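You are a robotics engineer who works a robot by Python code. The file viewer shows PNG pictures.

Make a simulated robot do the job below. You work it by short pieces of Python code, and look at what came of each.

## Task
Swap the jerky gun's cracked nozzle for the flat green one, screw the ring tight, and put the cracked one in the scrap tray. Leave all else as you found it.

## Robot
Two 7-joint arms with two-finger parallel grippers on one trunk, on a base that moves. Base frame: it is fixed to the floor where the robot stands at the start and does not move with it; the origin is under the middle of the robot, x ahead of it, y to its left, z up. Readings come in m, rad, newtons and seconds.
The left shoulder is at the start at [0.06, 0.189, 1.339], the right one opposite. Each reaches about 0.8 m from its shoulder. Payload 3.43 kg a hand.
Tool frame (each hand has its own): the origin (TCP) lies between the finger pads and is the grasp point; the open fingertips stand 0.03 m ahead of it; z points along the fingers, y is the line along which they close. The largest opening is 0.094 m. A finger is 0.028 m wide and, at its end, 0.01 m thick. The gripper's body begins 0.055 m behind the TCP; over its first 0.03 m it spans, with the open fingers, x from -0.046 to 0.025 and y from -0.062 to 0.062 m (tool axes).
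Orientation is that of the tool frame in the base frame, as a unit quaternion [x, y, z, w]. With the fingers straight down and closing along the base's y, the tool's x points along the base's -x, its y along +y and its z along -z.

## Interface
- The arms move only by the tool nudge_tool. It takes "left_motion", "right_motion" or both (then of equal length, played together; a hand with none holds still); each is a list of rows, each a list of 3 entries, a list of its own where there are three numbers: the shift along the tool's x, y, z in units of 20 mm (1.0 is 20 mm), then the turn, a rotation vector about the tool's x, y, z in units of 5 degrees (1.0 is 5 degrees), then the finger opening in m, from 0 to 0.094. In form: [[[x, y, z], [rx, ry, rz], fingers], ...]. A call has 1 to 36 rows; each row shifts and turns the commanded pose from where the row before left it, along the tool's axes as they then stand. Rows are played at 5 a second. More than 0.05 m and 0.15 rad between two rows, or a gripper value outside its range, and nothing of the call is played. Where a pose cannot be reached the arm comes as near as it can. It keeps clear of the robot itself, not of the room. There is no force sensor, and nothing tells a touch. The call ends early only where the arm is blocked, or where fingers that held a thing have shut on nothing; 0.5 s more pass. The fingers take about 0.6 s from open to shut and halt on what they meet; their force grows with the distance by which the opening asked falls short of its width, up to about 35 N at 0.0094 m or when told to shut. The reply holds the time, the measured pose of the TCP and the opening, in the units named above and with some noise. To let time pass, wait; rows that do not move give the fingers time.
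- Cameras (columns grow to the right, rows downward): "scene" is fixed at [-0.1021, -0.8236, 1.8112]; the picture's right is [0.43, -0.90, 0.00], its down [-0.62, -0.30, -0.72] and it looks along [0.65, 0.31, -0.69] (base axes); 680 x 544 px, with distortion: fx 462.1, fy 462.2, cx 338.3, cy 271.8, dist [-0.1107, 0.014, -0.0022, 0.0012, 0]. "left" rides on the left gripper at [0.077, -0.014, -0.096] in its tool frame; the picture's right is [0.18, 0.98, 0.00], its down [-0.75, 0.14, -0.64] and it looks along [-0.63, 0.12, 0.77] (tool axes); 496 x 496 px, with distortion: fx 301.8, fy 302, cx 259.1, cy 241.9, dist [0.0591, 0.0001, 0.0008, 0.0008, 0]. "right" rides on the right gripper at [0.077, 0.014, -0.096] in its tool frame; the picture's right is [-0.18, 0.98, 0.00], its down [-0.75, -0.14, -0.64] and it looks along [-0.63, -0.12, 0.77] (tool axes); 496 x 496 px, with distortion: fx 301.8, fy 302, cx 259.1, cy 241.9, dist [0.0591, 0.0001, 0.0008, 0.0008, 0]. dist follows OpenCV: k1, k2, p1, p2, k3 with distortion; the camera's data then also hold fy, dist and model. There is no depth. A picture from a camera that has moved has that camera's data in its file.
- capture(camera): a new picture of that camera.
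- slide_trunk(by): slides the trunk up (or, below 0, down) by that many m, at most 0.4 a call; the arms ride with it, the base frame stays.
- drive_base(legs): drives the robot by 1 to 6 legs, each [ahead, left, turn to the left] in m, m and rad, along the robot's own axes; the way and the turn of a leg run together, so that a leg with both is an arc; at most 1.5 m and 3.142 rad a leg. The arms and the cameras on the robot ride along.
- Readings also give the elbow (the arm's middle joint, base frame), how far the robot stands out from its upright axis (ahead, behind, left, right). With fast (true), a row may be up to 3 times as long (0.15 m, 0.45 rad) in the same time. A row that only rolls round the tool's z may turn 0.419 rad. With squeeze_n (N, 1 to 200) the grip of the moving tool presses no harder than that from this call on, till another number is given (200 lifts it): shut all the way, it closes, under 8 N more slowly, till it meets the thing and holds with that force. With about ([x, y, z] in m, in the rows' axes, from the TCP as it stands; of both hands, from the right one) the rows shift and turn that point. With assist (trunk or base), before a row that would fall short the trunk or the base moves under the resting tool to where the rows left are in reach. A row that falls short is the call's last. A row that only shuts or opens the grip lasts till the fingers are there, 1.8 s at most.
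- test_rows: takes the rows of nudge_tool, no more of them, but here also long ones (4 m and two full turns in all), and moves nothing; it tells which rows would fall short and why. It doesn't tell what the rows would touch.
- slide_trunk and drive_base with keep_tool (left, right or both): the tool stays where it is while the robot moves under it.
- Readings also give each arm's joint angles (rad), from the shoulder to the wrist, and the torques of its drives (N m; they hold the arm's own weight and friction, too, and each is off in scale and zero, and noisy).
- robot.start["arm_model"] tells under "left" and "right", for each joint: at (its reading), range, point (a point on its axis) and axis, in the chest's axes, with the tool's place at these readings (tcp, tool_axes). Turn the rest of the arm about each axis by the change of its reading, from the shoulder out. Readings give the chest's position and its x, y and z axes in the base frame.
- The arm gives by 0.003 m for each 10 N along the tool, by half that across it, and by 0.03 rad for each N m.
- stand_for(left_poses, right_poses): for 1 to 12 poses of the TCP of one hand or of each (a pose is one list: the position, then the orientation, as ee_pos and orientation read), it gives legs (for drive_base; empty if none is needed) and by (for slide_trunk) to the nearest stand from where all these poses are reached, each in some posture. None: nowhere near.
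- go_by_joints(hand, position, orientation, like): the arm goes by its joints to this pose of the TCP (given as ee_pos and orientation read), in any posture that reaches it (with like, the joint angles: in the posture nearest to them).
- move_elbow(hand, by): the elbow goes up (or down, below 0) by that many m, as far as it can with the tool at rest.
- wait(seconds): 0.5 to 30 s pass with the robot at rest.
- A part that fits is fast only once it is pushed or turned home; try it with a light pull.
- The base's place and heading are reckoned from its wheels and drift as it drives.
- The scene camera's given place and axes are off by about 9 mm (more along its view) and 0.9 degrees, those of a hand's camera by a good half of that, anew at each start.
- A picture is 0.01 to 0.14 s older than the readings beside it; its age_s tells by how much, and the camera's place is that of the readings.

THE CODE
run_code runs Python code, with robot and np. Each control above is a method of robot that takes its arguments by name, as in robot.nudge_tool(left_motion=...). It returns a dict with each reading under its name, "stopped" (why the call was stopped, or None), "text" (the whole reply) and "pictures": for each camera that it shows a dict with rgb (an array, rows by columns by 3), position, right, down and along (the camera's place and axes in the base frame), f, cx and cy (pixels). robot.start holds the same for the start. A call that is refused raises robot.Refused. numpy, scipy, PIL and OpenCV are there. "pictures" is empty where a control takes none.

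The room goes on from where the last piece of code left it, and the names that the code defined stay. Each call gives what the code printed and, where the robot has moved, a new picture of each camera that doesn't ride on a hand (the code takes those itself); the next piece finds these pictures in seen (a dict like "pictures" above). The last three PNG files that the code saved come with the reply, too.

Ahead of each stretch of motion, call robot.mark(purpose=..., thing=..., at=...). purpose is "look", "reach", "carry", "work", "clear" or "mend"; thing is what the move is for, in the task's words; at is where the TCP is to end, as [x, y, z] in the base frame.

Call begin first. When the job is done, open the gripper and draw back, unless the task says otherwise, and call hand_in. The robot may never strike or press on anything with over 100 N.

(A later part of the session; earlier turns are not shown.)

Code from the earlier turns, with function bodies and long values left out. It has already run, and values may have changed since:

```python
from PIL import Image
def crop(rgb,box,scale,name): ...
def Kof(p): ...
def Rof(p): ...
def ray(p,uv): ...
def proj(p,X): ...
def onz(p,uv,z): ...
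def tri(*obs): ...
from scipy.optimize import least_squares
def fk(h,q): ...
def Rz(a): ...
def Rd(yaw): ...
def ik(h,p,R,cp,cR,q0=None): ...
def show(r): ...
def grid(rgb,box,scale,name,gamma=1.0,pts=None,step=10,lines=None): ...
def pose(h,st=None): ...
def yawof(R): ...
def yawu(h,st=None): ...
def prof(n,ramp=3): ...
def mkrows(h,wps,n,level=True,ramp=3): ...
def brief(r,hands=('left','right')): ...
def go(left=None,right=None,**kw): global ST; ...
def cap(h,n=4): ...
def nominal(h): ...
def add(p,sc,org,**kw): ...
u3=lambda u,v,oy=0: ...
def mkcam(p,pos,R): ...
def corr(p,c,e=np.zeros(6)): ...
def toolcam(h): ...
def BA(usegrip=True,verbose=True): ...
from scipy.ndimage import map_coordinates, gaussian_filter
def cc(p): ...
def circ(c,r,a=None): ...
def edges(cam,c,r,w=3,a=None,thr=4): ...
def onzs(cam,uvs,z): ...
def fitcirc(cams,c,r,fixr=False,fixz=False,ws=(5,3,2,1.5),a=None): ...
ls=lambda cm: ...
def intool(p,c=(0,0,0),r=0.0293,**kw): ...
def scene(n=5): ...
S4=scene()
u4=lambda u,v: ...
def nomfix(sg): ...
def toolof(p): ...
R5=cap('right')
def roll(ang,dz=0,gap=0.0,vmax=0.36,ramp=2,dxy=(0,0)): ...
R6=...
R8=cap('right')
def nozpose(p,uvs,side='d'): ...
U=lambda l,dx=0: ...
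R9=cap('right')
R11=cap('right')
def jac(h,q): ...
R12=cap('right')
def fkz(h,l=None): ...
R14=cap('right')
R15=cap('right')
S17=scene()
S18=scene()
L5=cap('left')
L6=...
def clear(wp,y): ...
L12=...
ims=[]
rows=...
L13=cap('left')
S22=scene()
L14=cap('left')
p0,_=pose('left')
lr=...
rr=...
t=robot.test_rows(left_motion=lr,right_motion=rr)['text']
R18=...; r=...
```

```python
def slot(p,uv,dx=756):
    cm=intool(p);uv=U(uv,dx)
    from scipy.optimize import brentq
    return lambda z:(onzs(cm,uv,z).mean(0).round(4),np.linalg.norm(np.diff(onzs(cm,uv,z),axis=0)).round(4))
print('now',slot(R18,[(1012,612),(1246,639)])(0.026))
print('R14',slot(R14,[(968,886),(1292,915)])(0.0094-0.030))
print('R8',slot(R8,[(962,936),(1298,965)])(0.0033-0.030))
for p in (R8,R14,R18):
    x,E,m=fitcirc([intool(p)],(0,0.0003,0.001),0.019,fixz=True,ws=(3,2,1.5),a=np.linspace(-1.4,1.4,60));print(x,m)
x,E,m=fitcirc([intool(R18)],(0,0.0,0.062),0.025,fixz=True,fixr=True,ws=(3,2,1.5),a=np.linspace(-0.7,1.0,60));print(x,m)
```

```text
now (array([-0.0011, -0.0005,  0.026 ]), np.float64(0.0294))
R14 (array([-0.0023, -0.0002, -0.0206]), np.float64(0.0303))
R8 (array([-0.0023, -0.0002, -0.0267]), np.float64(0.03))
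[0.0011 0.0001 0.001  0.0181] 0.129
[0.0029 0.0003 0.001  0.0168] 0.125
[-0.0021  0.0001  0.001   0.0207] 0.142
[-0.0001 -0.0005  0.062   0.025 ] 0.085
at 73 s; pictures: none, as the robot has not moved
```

```python
rows=[[[0.0002/0.02,-0.0004/0.02,0.006/0.02],[0,0,0],0.0]]+[[[0,0,d/0.02],[0,0,0],0.0] for d in (0.011,0.011,0.008,0.005,0.003,0.0025,0.002)]
r=go(right=rows);R19=cap('right');print(fkz('right'),toolof(R19)[0].round(4))
Image.fromarray(np.hstack([grid(p['rgb'],(150,20,360,320),3.6,None,0.7) for p in (R14,R19)])).save('a.png')
```

```text
t 74.6 stopped None chest [0.2094, -0.2079, 1.3413]
right [ 0.5513 -0.3388  1.1115] yaw 3.066 zaxis [-0.0001 -0.002 ] gap 0.0581 
   q [-0.62, 0.492, 0.471, 1.723, -0.003, 0.457, -2.89] tau [0.33, -10.16, -7.23, -3.6, 0.13, -0.37, -0.05]
[ 0.5508 -0.3383  1.1112] [ 0.5516 -0.3391  1.1113]
at 75 s; pictures: scene, a.png
```

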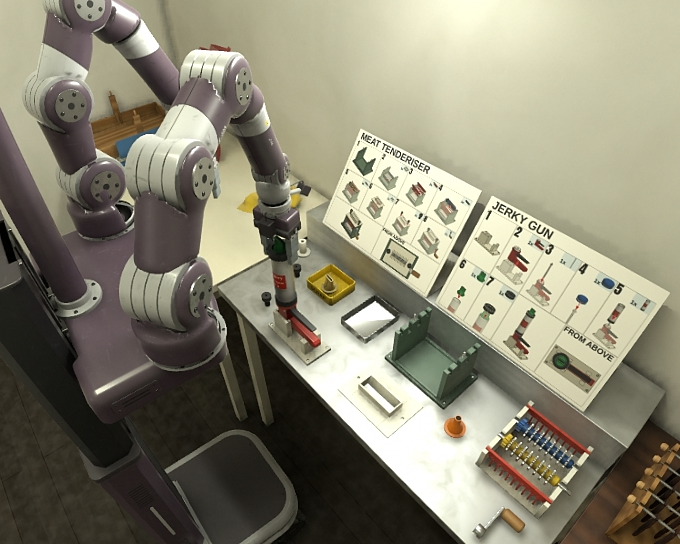

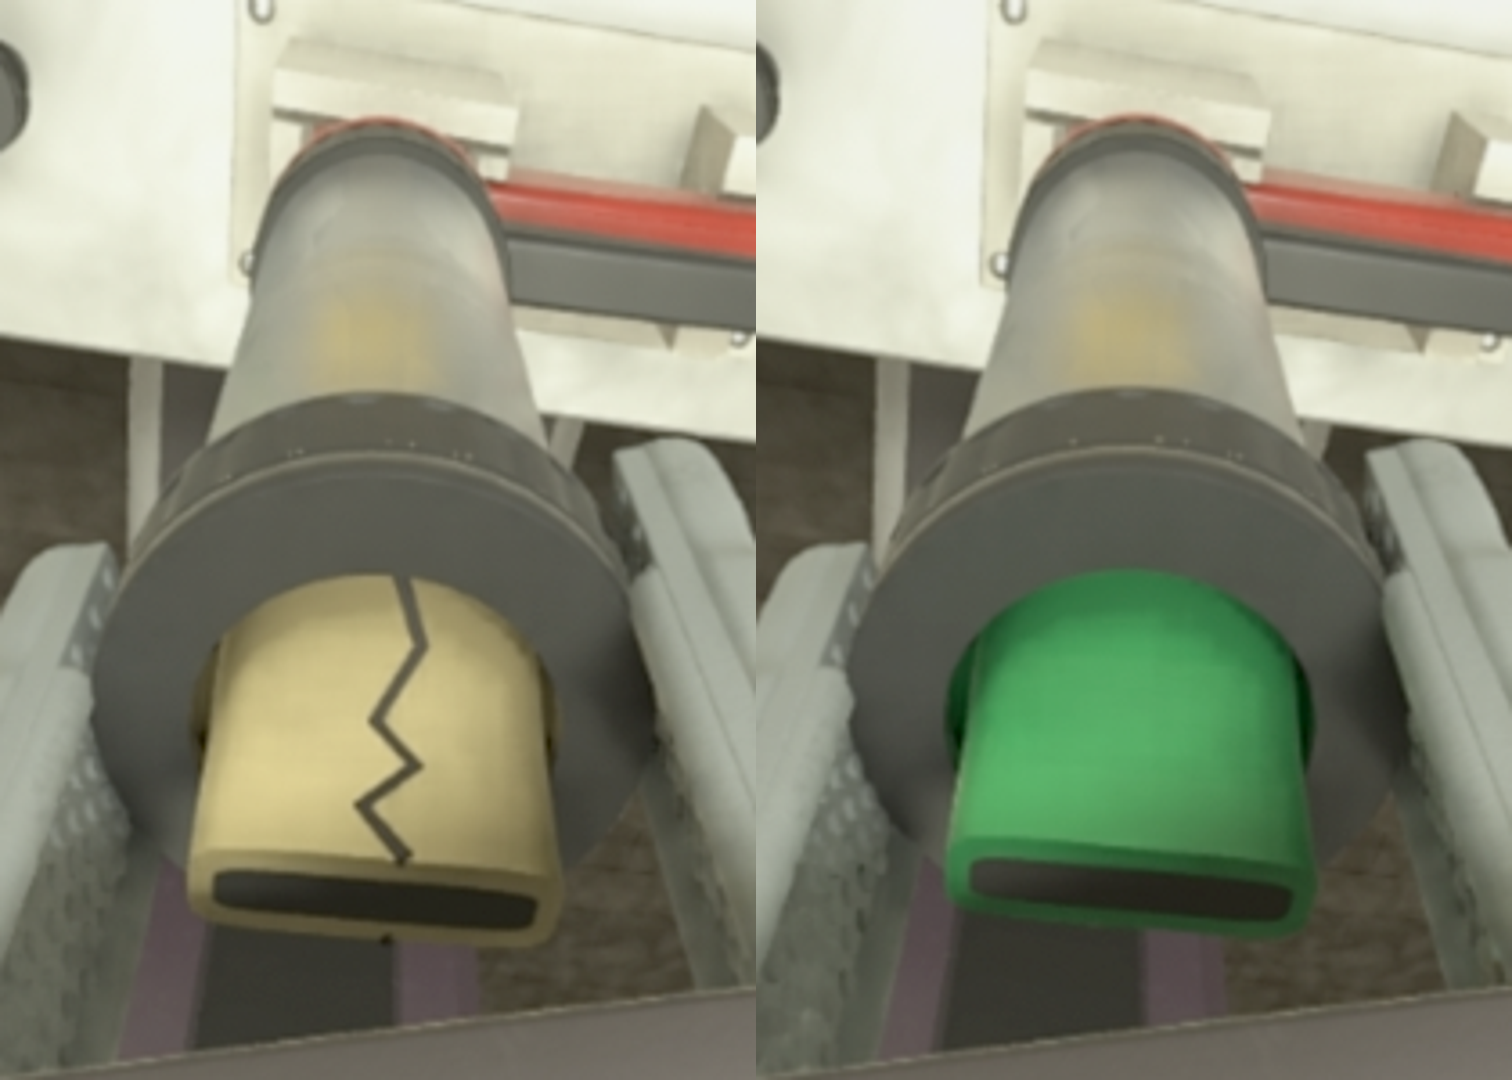

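```python
robot.mark(purpose='work',thing="jerky gun's ring (screw it tight)",at=[0.5515,-0.339,1.103])
r=go(right=roll(-5.7,-0.0027,vmax=0.34));R20=cap('right');print(fkz('right'),toolof(R20)[0].round(4))
Image.fromarray(np.hstack([grid(p['rgb'],(170,20,340,320),3,None,0.7) for p in (R12,R20,R15)])).save('a.png')
S24=scene();Image.fromarray(np.hstack([grid(p,(235,200,345,370),6,None) for p in (S4,S24)])).save('b.png')
```

```text
t 78.8 stopped None chest [0.2084, -0.2073, 1.3445]
right [ 0.5516 -0.3406  1.1093] yaw -2.632 zaxis [-0.0019 -0.0005] gap 0.0581 
   q [-0.614, 0.513, 0.45, 1.733, 0.003, 0.445, 2.8] tau [0.49, -10.4, -6.76, -2.87, 0.18, -0.53, -0.01]
[ 0.5511 -0.3392  1.1113] [ 0.5509 -0.3404  1.1092]
at 79 s; pictures: scene, a.png, b.png
```

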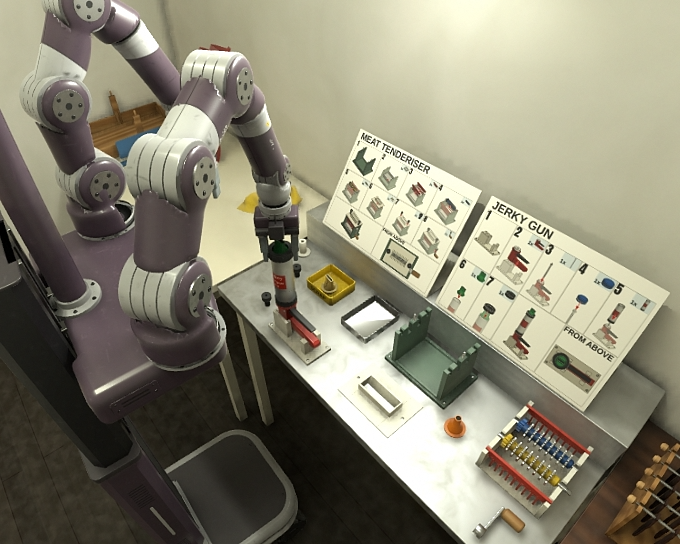

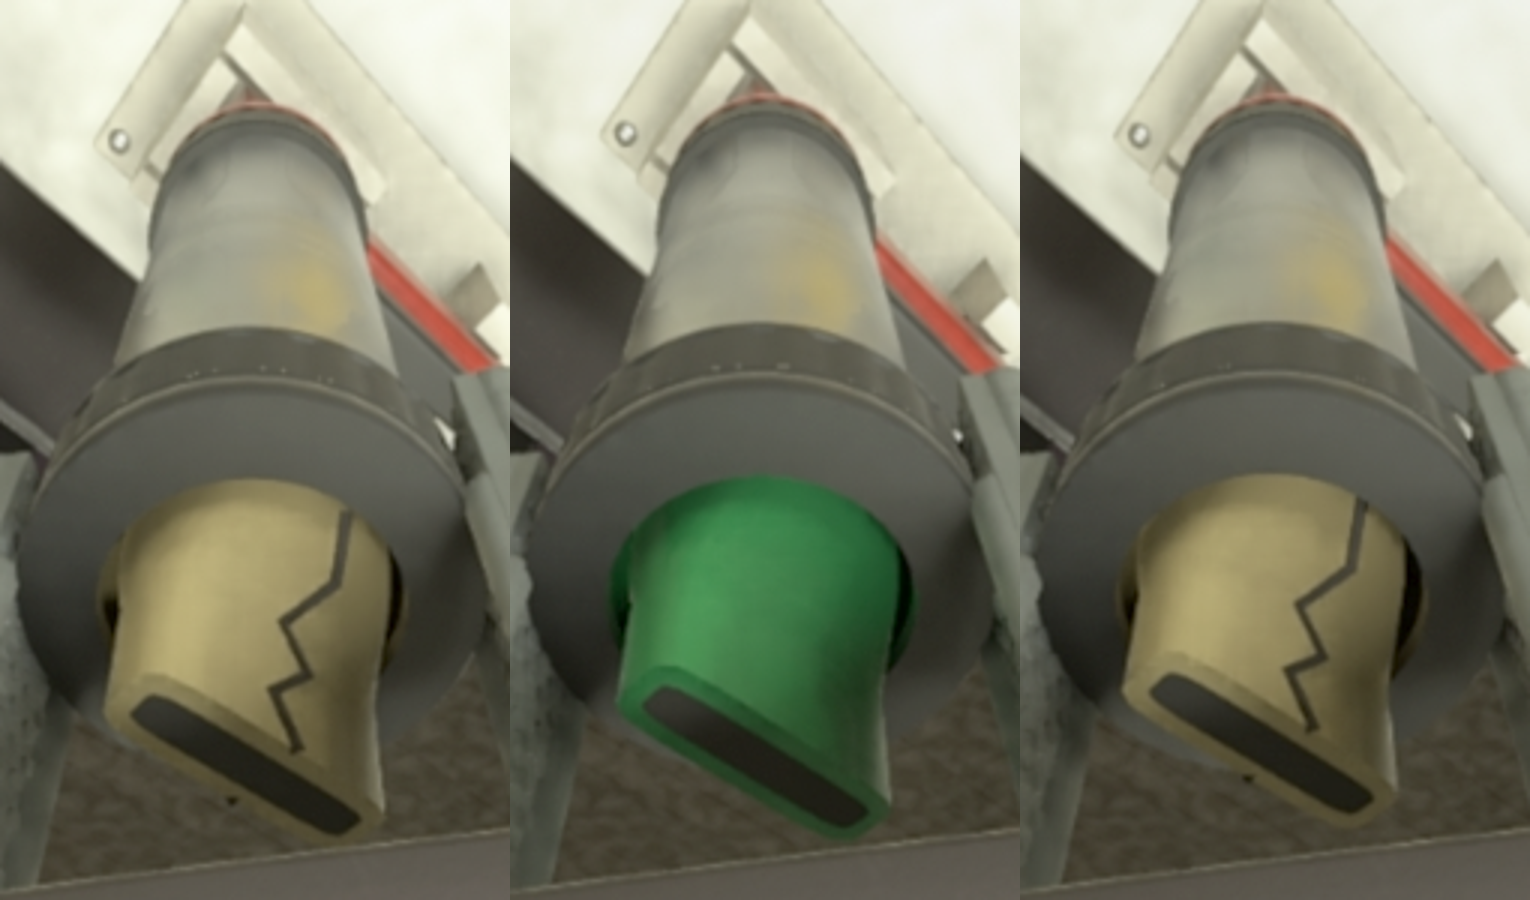

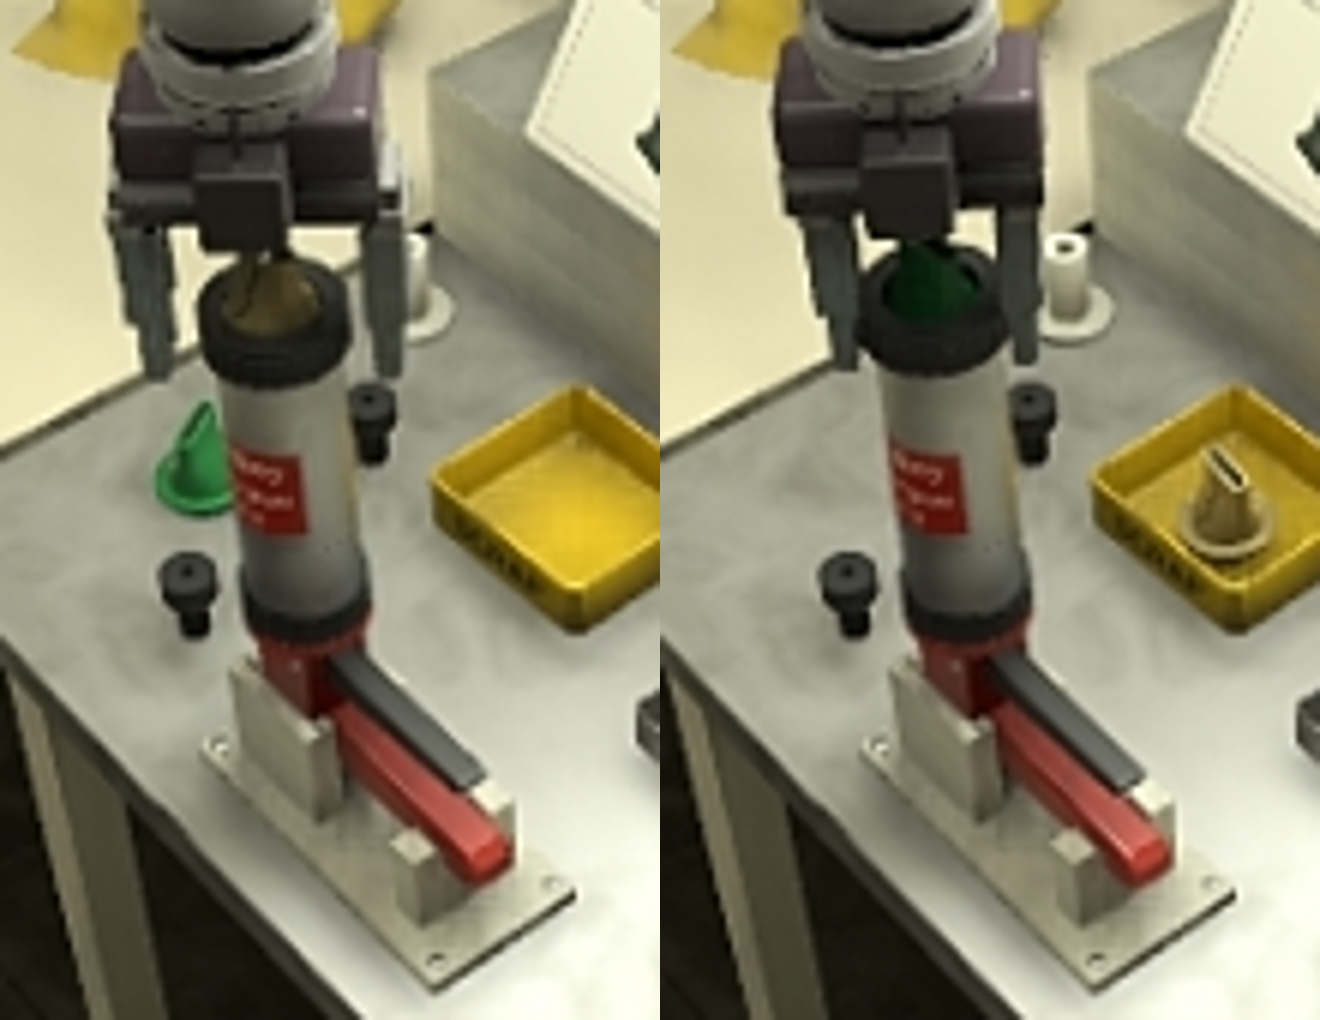

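```python
rows=[[[0,0,0],[0,0,0],0.072]]+roll(5.7,0,gap=0.072,vmax=0.41)+[[[0,0,0],[0,0,0],0.0]]
r=go(right=rows);R21=cap('right');print(fkz('right'))
if 0.055<r['right_finger_gap']<0.062 and not r['stopped']:
    r=go(right=roll(-5.7,-0.0032,vmax=0.36));R22=cap('right');print(fkz('right'),toolof(R22)[0].round(4))
    Image.fromarray(np.hstack([grid(p['rgb'],(170,20,340,320),3,None,0.7) for p in (R9,R22,R12)])).save('a.png')
    Image.fromarray(np.hstack([grid(p['rgb'],(170,20,340,320),3,None,0.7) for p in (R11,R21)])).save('b.png')
```

```text
t 83.5 stopped None chest [0.208, -0.2077, 1.3438]
right [ 0.5534 -0.3403  1.1064] yaw 3.064 zaxis [-0.0038  0.0062] gap 0.0586 
   q [-0.613, 0.501, 0.487, 1.705, 0.012, 0.45, -2.909] tau [0.22, -12.64, -8.76, -3.73, -0.01, -0.04, 0.02]
[ 0.5507 -0.3392  1.108 ]
t 87.3 stopped None chest [0.2089, -0.2072, 1.345]
right [ 0.5535 -0.3391  1.1045] yaw -2.640 zaxis [-0.0029  0.0034] gap 0.0586 
   q [-0.616, 0.52, 0.469, 1.719, 0.007, 0.433, 2.805] tau [0.78, -10.69, -6.98, -2.57, -0.05, 0.09, 0.0]
[ 0.5511 -0.3382  1.1054] [ 0.5528 -0.3388  1.1043]
at 87 s; pictures: scene, a.png, b.png
```

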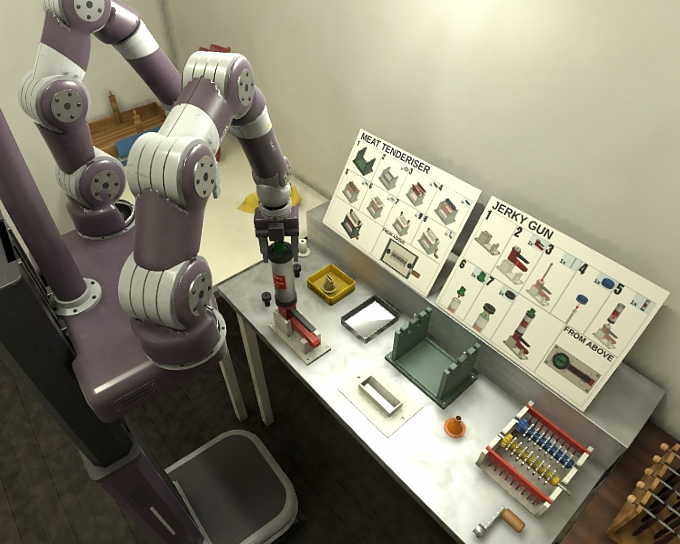

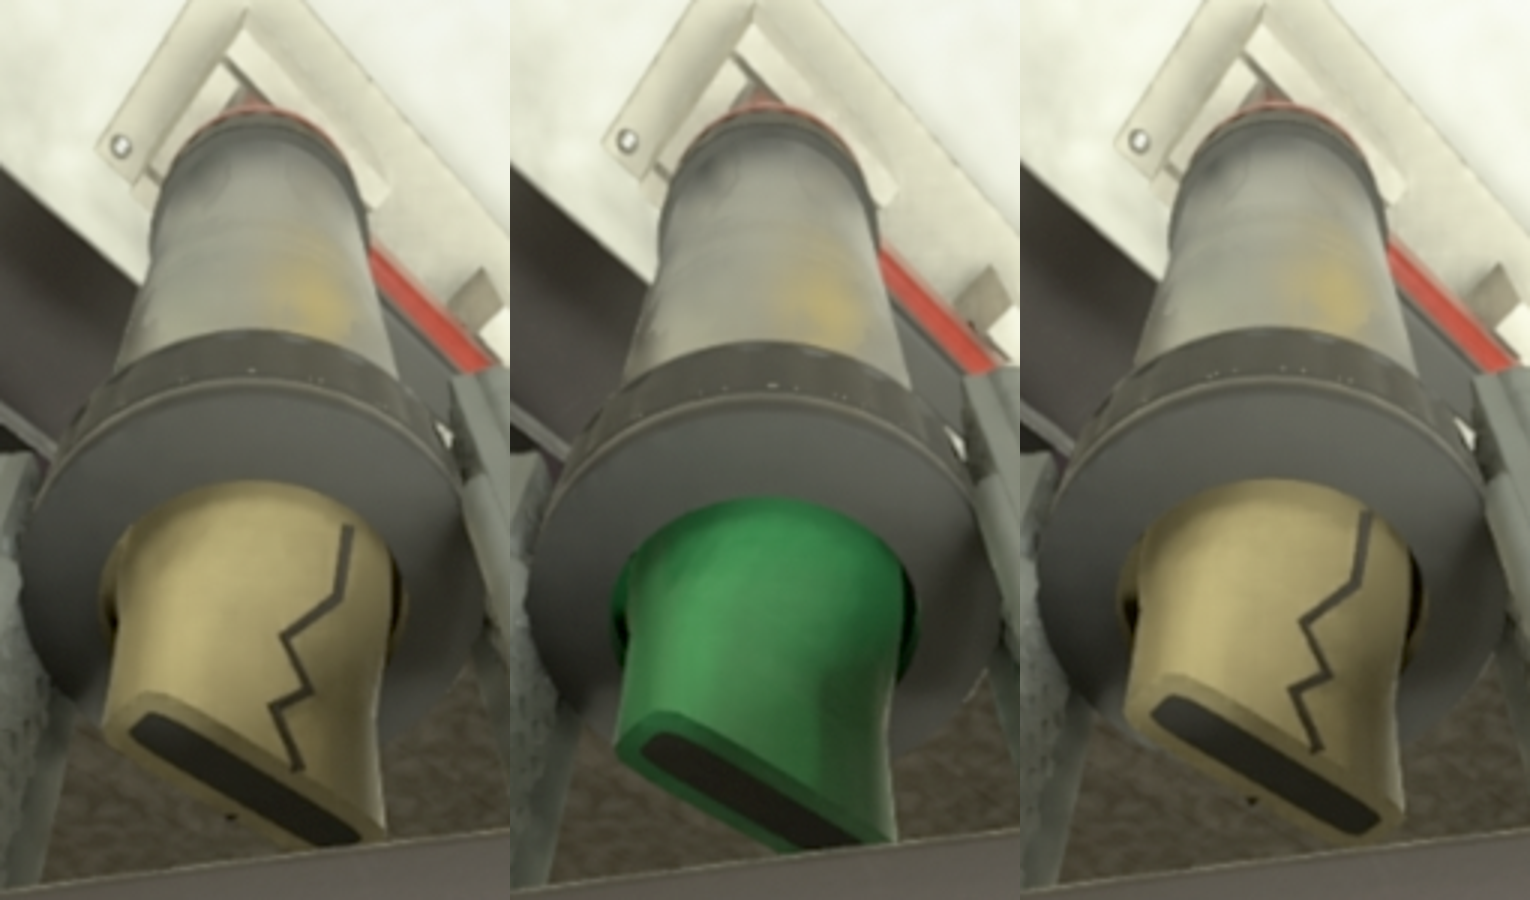

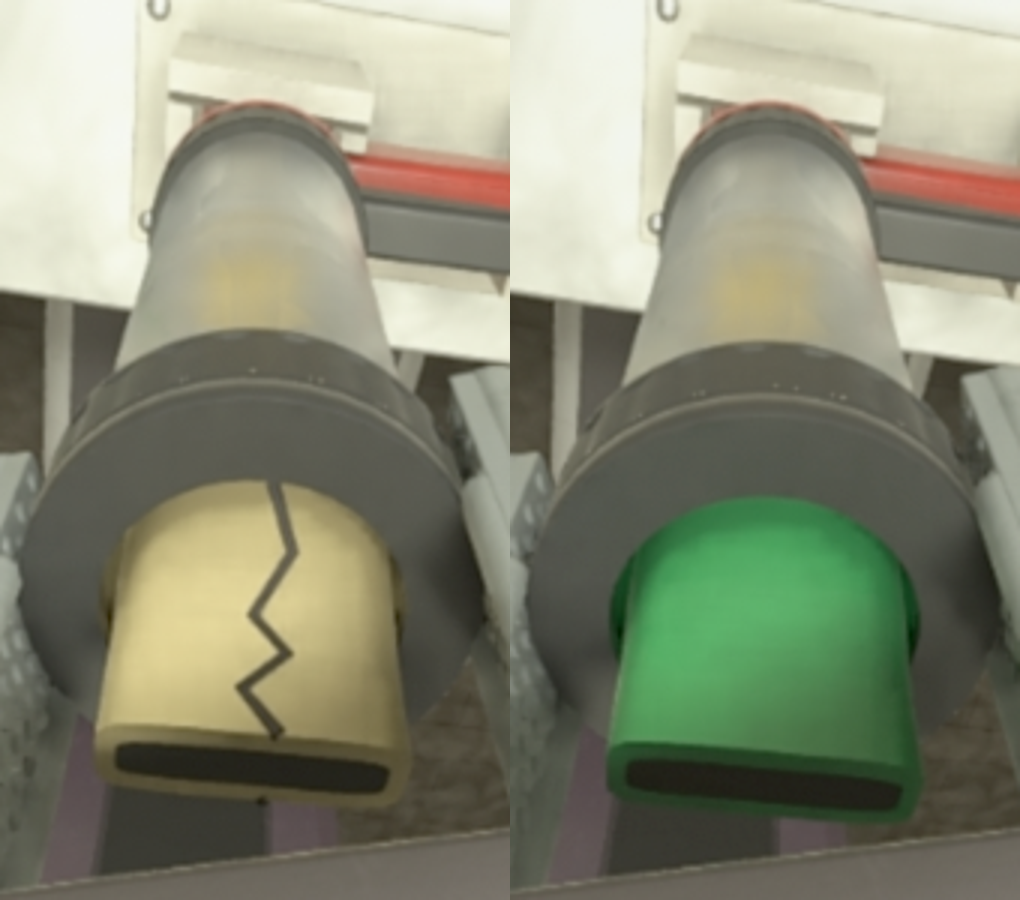

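```python
rows=[[[-0.001/0.02,-0.0006/0.02,-0.0012/0.02],[0,0,0],0.072]]+roll(5.7,0,gap=0.072,vmax=0.41)+[[[0,0,0],[0,0,0],0.0]]
r=go(right=rows);R23=cap('right');print(fkz('right'))
if 0.055<r['right_finger_gap']<0.062 and not r['stopped']:
    r=go(right=roll(-5.7,-0.003,vmax=0.36,ramp=3));R24=cap('right');print(fkz('right'),toolof(R24)[0].round(4))
    Image.fromarray(np.hstack([grid(p['rgb'],(170,20,340,320),3,None,0.7) for p in (R5,R24,R9)])).save('a.png')
    Image.fromarray(np.hstack([grid(p['rgb'],(170,20,340,320),3,None,0.7) for p in (R8,R23)])).save('b.png')
```

```text
t 91.8 stopped None chest [0.2091, -0.2074, 1.345]
right [ 0.5507 -0.34    1.1043] yaw 3.066 zaxis [-0.002   0.0001] gap 0.0581 
   q [-0.616, 0.497, 0.506, 1.702, 0.0, 0.436, -2.896] tau [0.51, -12.78, -8.61, -3.57, -0.03, -0.07, -0.01]
[ 0.5497 -0.3392  1.1054]
t 95.8 stopped None chest [0.2089, -0.2083, 1.3435]
right [ 0.5516 -0.3401  1.1025] yaw -2.638 zaxis [-0.0014 -0.0024] gap 0.0581 
   q [-0.62, 0.499, 0.525, 1.682, -0.005, 0.438, 2.817] tau [0.31, -13.11, -8.77, -3.63, 0.07, -0.11, -0.01]
[ 0.5499 -0.3389  1.1005] [ 0.5516 -0.3385  1.1003]
at 96 s; pictures: scene, a.png, b.png
```

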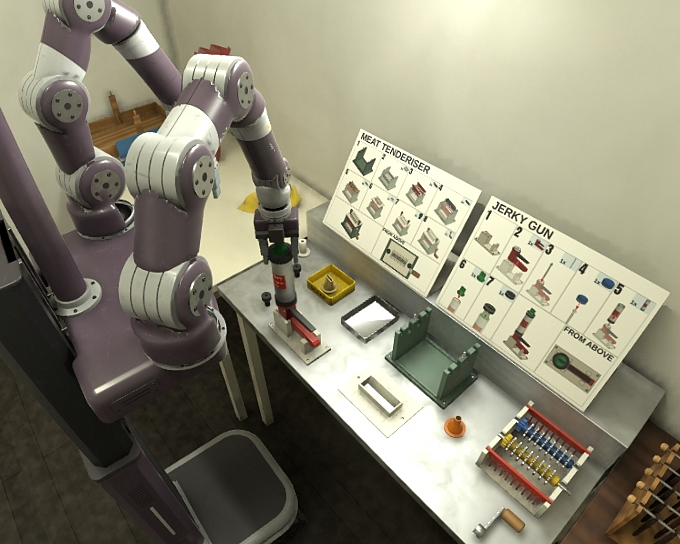

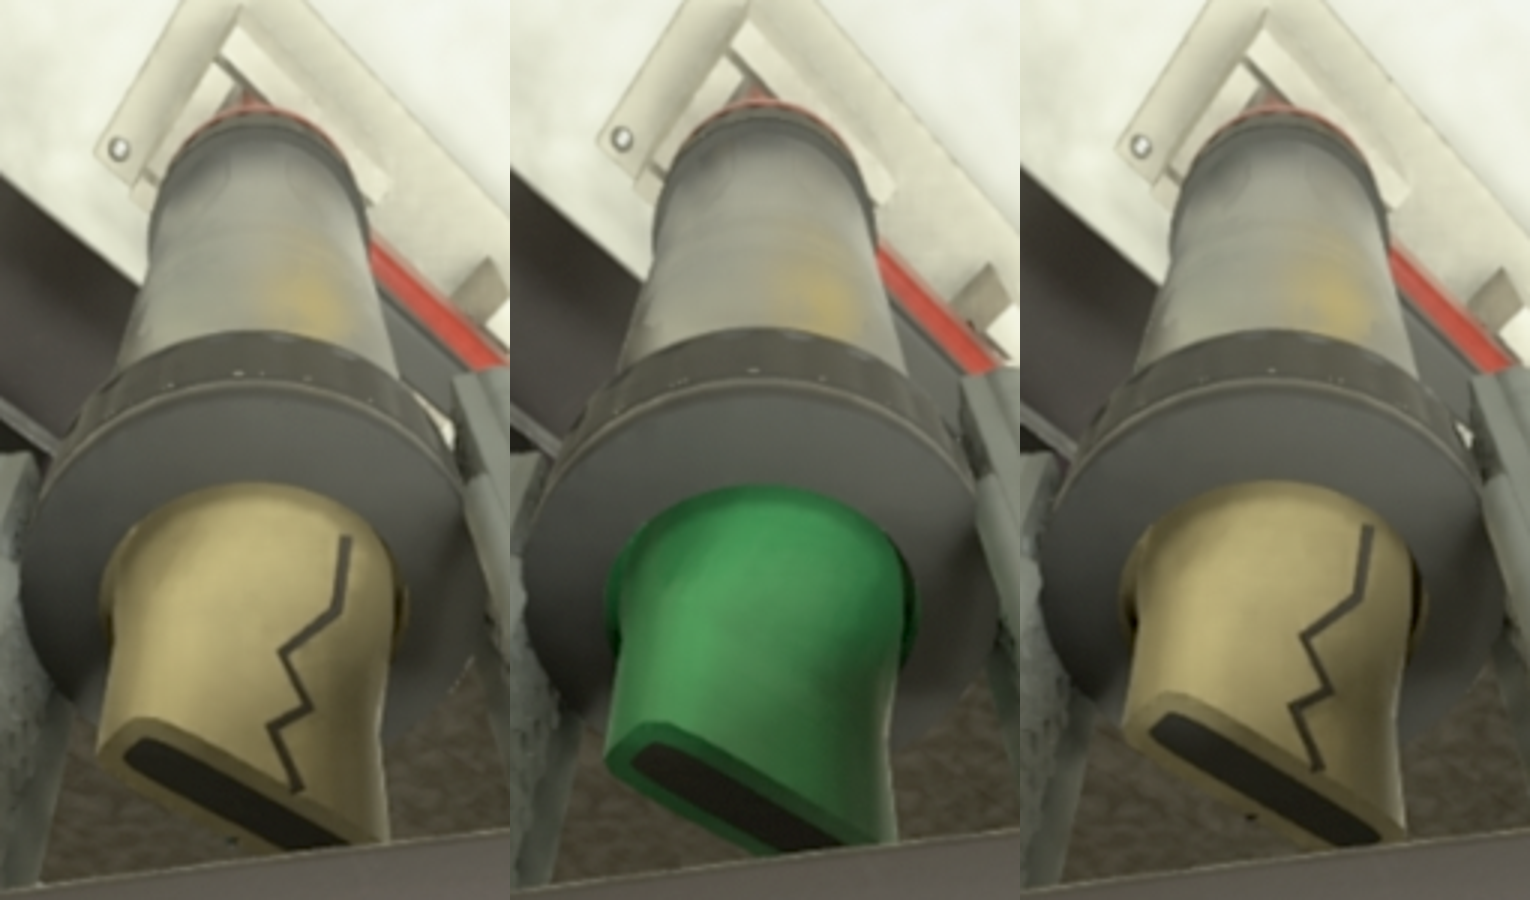

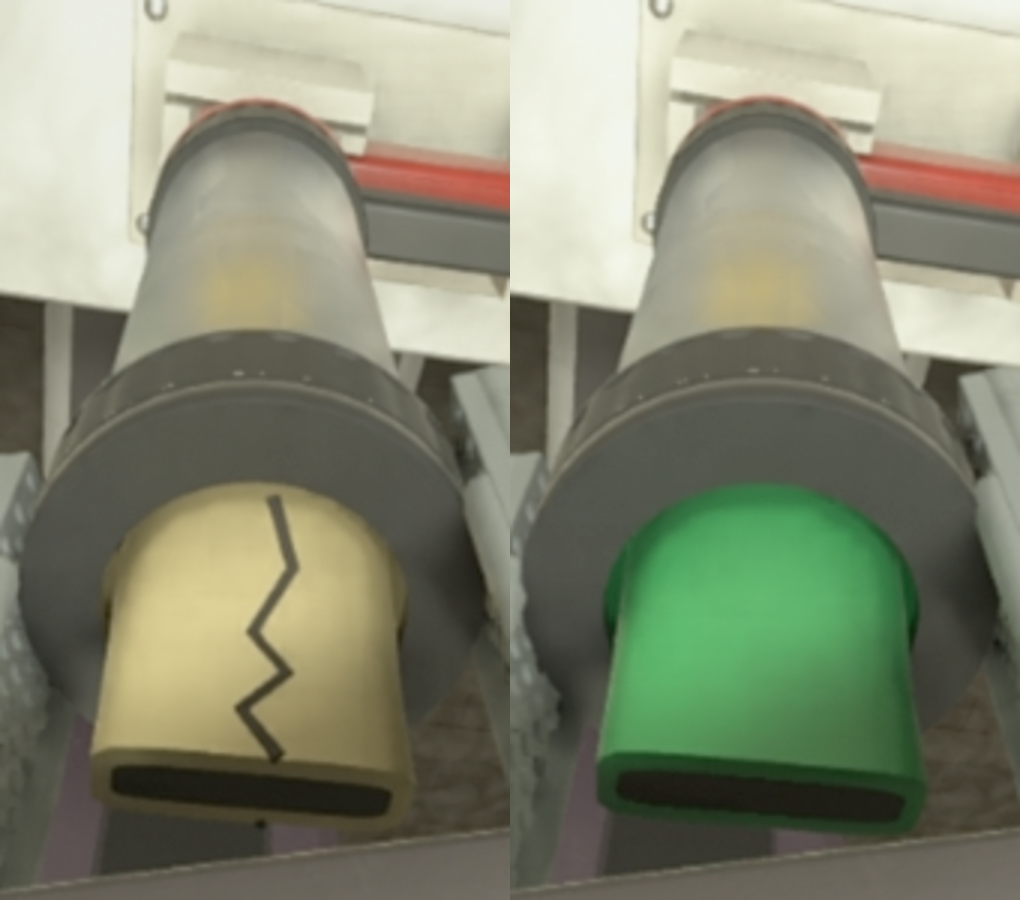

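```python
rows=[[[0,0,0],[0,0,0],0.072]]+roll(3.1,0,gap=0.072,vmax=0.41)+[[[0,0,0],[0,0,0],0.0]]
r=go(right=rows);R25=cap('right');print(fkz('right'))
TP=[R25]
if 0.055<r['right_finger_gap']<0.062 and not r['stopped']:
    for ang in (0.7,0.6,0.6,0.5,0.5):
        r=go(right=roll(-ang,-ang*0.00048,vmax=0.25));TP.append(cap('right'))
        if r['stopped'] or abs(r['right_joint torques'][6])>0.2: break
    Image.fromarray(np.hstack([grid(p['rgb'],(170,20,340,320),3,None,0.7) for p in (TP[0],TP[-2],TP[-1])])).save('a.png')
    S25=scene();Image.fromarray(np.hstack([grid(p,(235,200,345,370),6,None) for p in (S4,S25)])).save('b.png')
```

```text
t 99.6 stopped None chest [0.2089, -0.2083, 1.3435]
right [ 0.5512 -0.3396  1.1024] yaw 0.466 zaxis [-0.0029  0.0034] gap 0.0575 
   q [-0.618, 0.49, 0.539, 1.674, 0.007, 0.438, -0.3] tau [0.17, -11.91, -7.46, -2.87, 0.17, -0.11, -0.04]
[ 0.5502 -0.3386  1.1008]
t 100.7 stopped None chest [0.209, -0.2078, 1.3435]
right [ 0.5511 -0.34    1.1021] yaw -0.235 zaxis [0.0029 0.0077] gap 0.0575 
   q [-0.616, 0.487, 0.541, 1.679, 0.01, 0.429, 0.396] tau [0.79, -12.17, -8.49, -3.46, 0.0, 0.17, -0.01]
t 101.9 stopped None chest [0.209, -0.2083, 1.3435]
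right [ 0.5515 -0.3394  1.1011] yaw -0.838 zaxis [0.0035 0.0028] gap 0.0575 
   q [-0.618, 0.489, 0.541, 1.677, 0.007, 0.429, 1.002] tau [0.28, -12.26, -8.5, -3.34, 0.21, 0.21, -0.04]
t 103.5 stopped None chest [0.2093, -0.2083, 1.3435]
right [ 0.5511 -0.339   1.1009] yaw -1.432 zaxis [ 0.0087 -0.0022] gap 0.0575 
   q [-0.621, 0.485, 0.545, 1.681, -0.007, 0.422, 1.613] tau [0.11, -11.87, -7.82, -2.67, 0.39, 0.56, 0.13]
t 104.5 stopped None chest [0.2105, -0.2064, 1.3448]
right [ 0.5505 -0.3388  1.1005] yaw -1.895 zaxis [0.0005 0.0028] gap 0.0589 
   q [-0.62, 0.487, 0.543, 1.677, 0.005, 0.431, 2.063] tau [1.67, -11.12, -7.11, -2.36, 0.95, 0.46, 0.86]
at 105 s; pictures: scene, a.png, b.png
```

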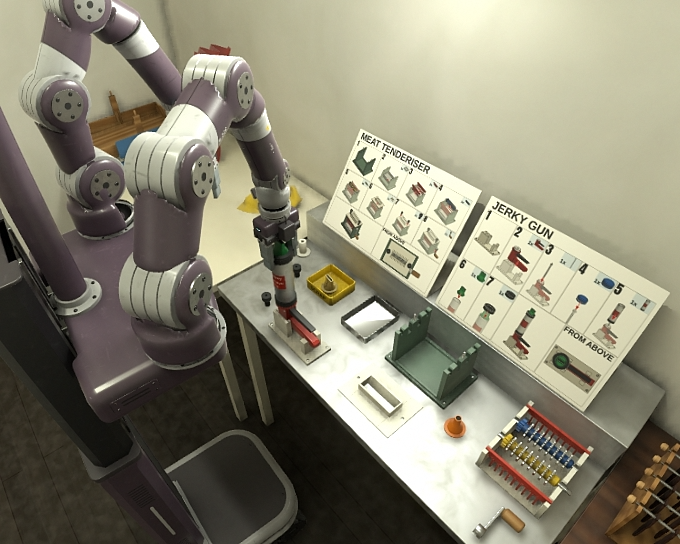

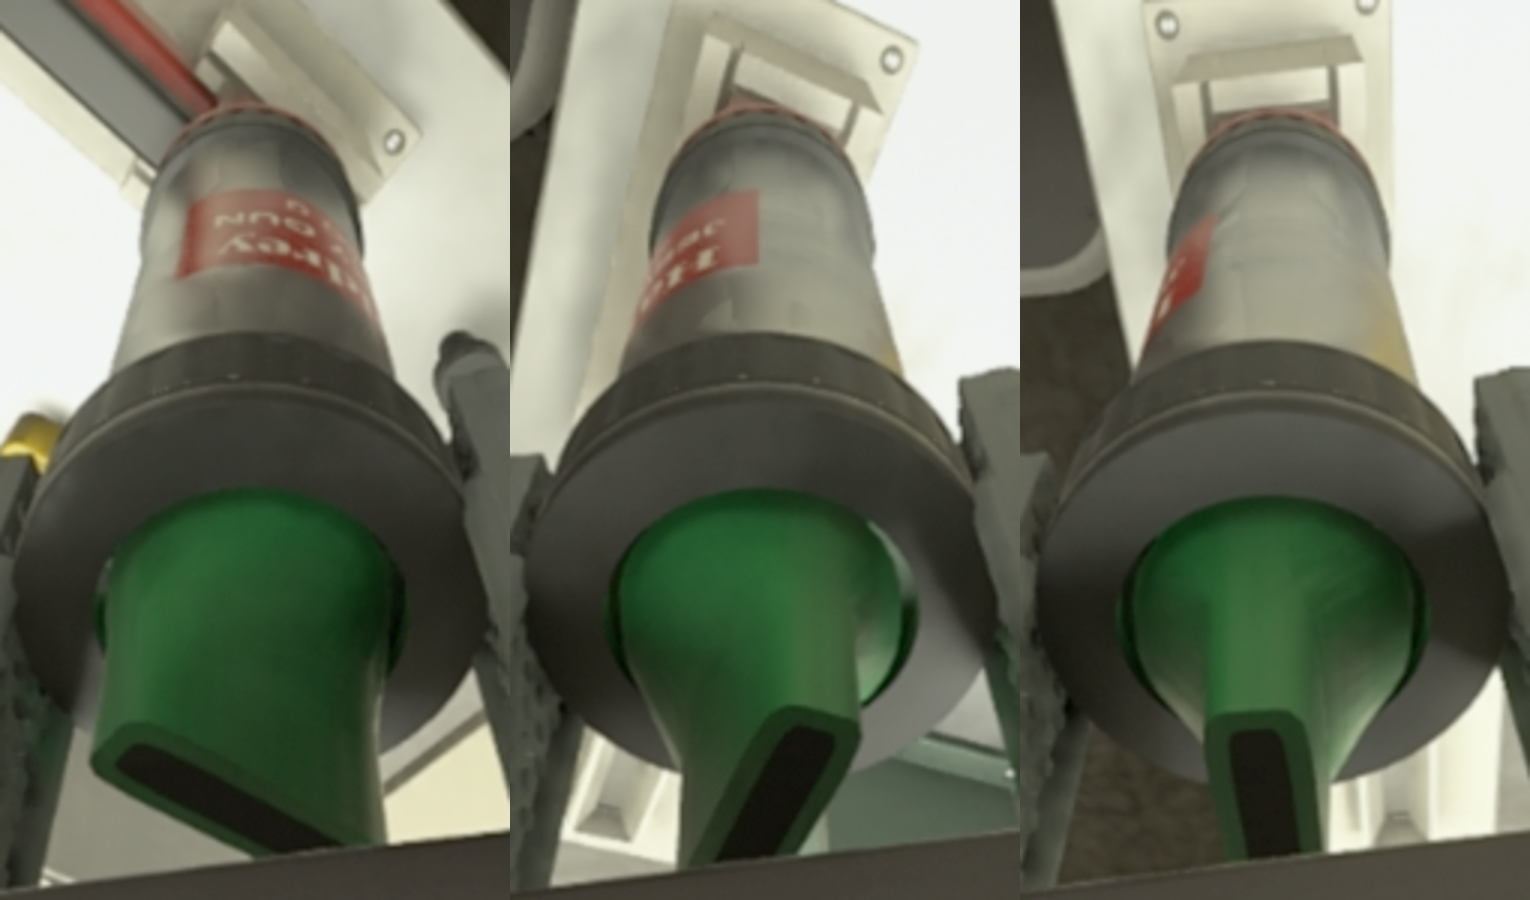

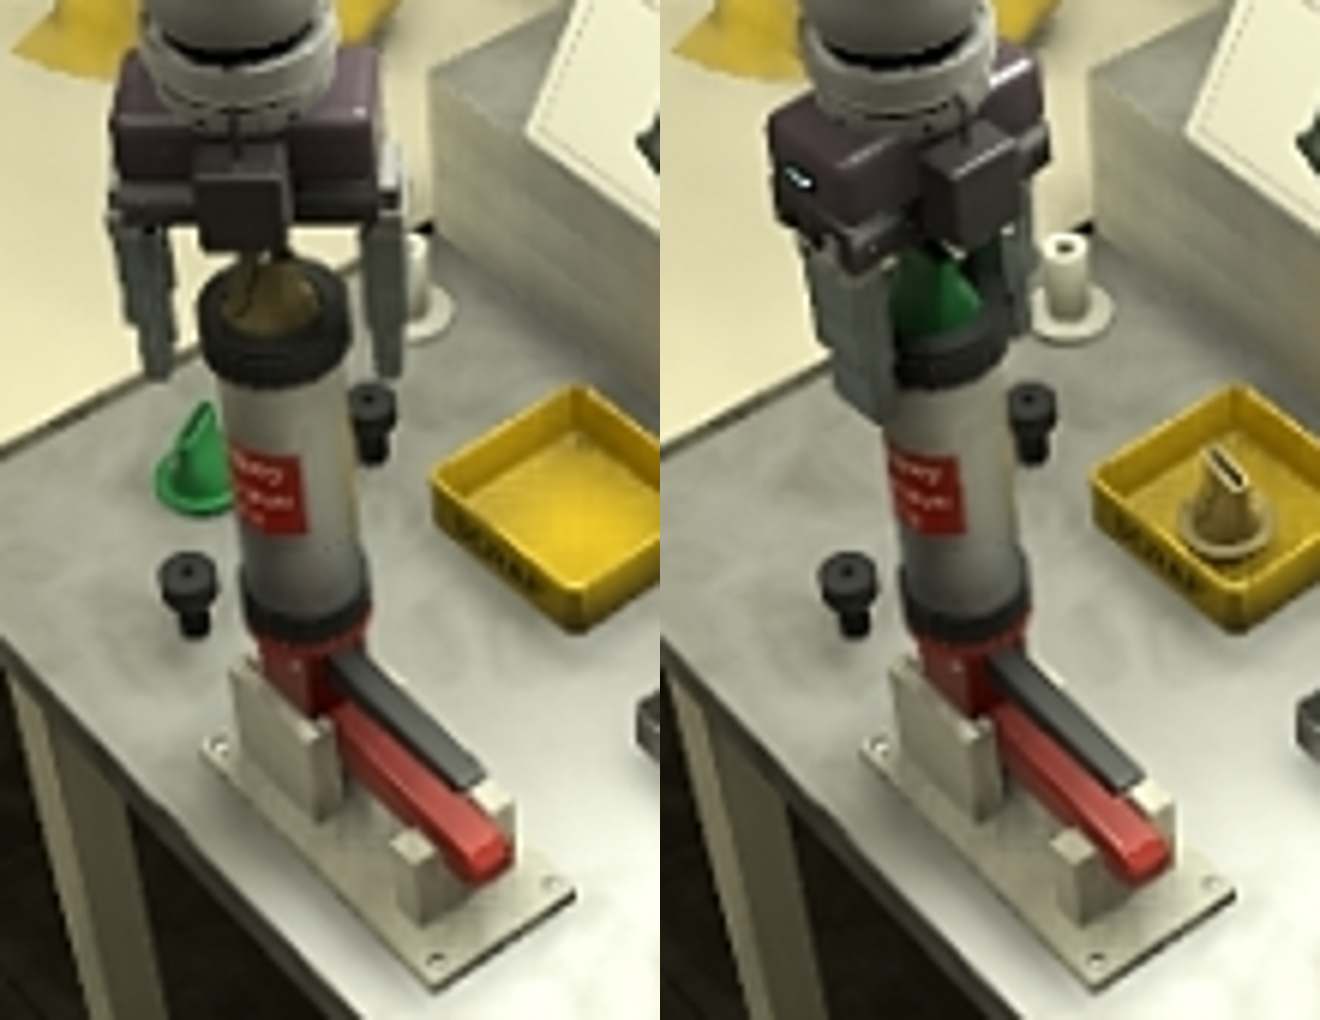

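```python
def unwrap(p,c):
    cm=intool(p);a=np.linspace(-1.0,1.25,1400);zs=np.linspace(0.0,0.02,120)
    P=np.array([circ([c[0],c[1],c[2]+z],0.0300,a) for z in zs]).reshape(-1,3);Q=proj(cm,P)
    v=map_coordinates(p['rgb'].astype(float).mean(2),[Q[:,1],Q[:,0]],order=3).reshape(len(zs),-1)
    return np.clip(128+(v-gaussian_filter(v,(1,60)))*14,0,255).astype(np.uint8)
ims=[]
for p in TP:
    x,E,m=fitcirc([intool(p)],(0,0.0003,0.0),0.019,fixz=True,fixr=True,ws=(4,3,2,1.5),a=np.linspace(-1.0,1.3,60));print(x)
    ims.append(unwrap(p,x[:3]))
Image.fromarray(np.vstack(ims)).save('a.png')
Image.fromarray(np.hstack([grid(p['rgb'],(170,100,340,320),4.4,None,0.6) for p in (R6,TP[-1])])).save('b.png')
```

```text
[0.0002 0.0001 0.     0.019 ]
[ 0.0002 -0.0003  0.      0.019 ]
[0.0001 0.0001 0.     0.019 ]
[ 0.0002 -0.0005  0.      0.019 ]
[-0.0007  0.      0.      0.019 ]
at 105 s; pictures: a.png, b.png
```

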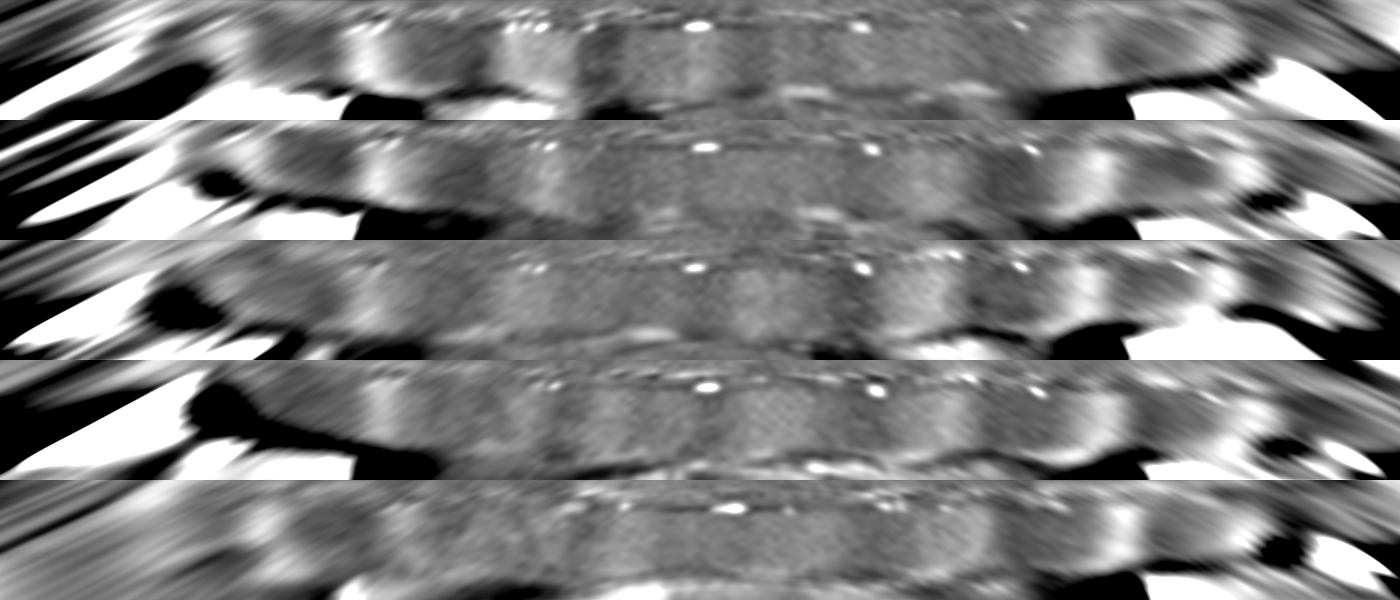

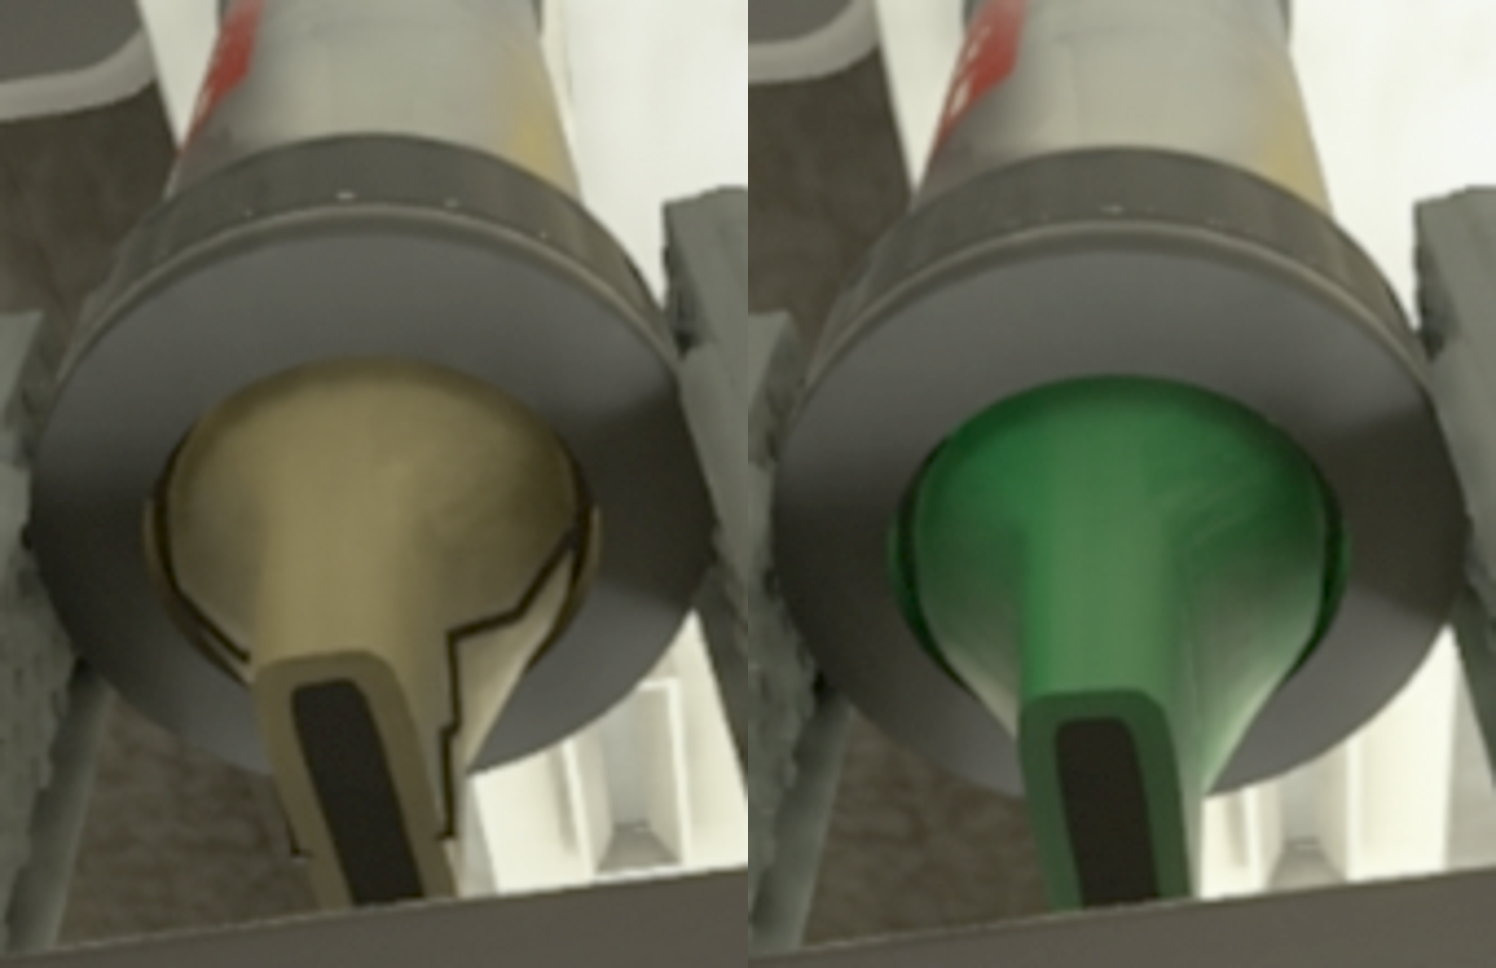

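```python
r=go(right=[[[0,0,0],[0,0,0.075/np.radians(5)],0.0]]*2);TP.append(cap('right'))
ims=[]
for p in TP[-3:]:
    x,E,m=fitcirc([intool(p)],(0,0.0003,0.0),0.019,fixz=True,fixr=True,ws=(4,3,2,1.5),a=np.linspace(-1.0,1.3,60));print(x)
    ims.append(unwrap(p,x[:3]))
Image.fromarray(np.vstack(ims)).save('a.png')
Image.fromarray(np.hstack([grid(p['rgb'],(170,20,340,320),3.6,None,0.6) for p in TP[-2:]])).save('b.png')
```

```text
t 105.6 stopped None chest [0.2105, -0.2068, 1.3447]
right [ 0.5506 -0.3405  1.1   ] yaw -2.059 zaxis [ 0.001  -0.0017] gap 0.0578 
   q [-0.62, 0.487, 0.545, 1.677, -0.007, 0.431, 2.239] tau [0.83, -11.83, -8.05, -2.84, 0.85, 0.32, 0.85]
[ 0.0002 -0.0005  0.      0.019 ]
[-0.0007  0.      0.      0.019 ]
[-0.0001 -0.0001  0.      0.019 ]
at 106 s; pictures: scene, a.png, b.png
```

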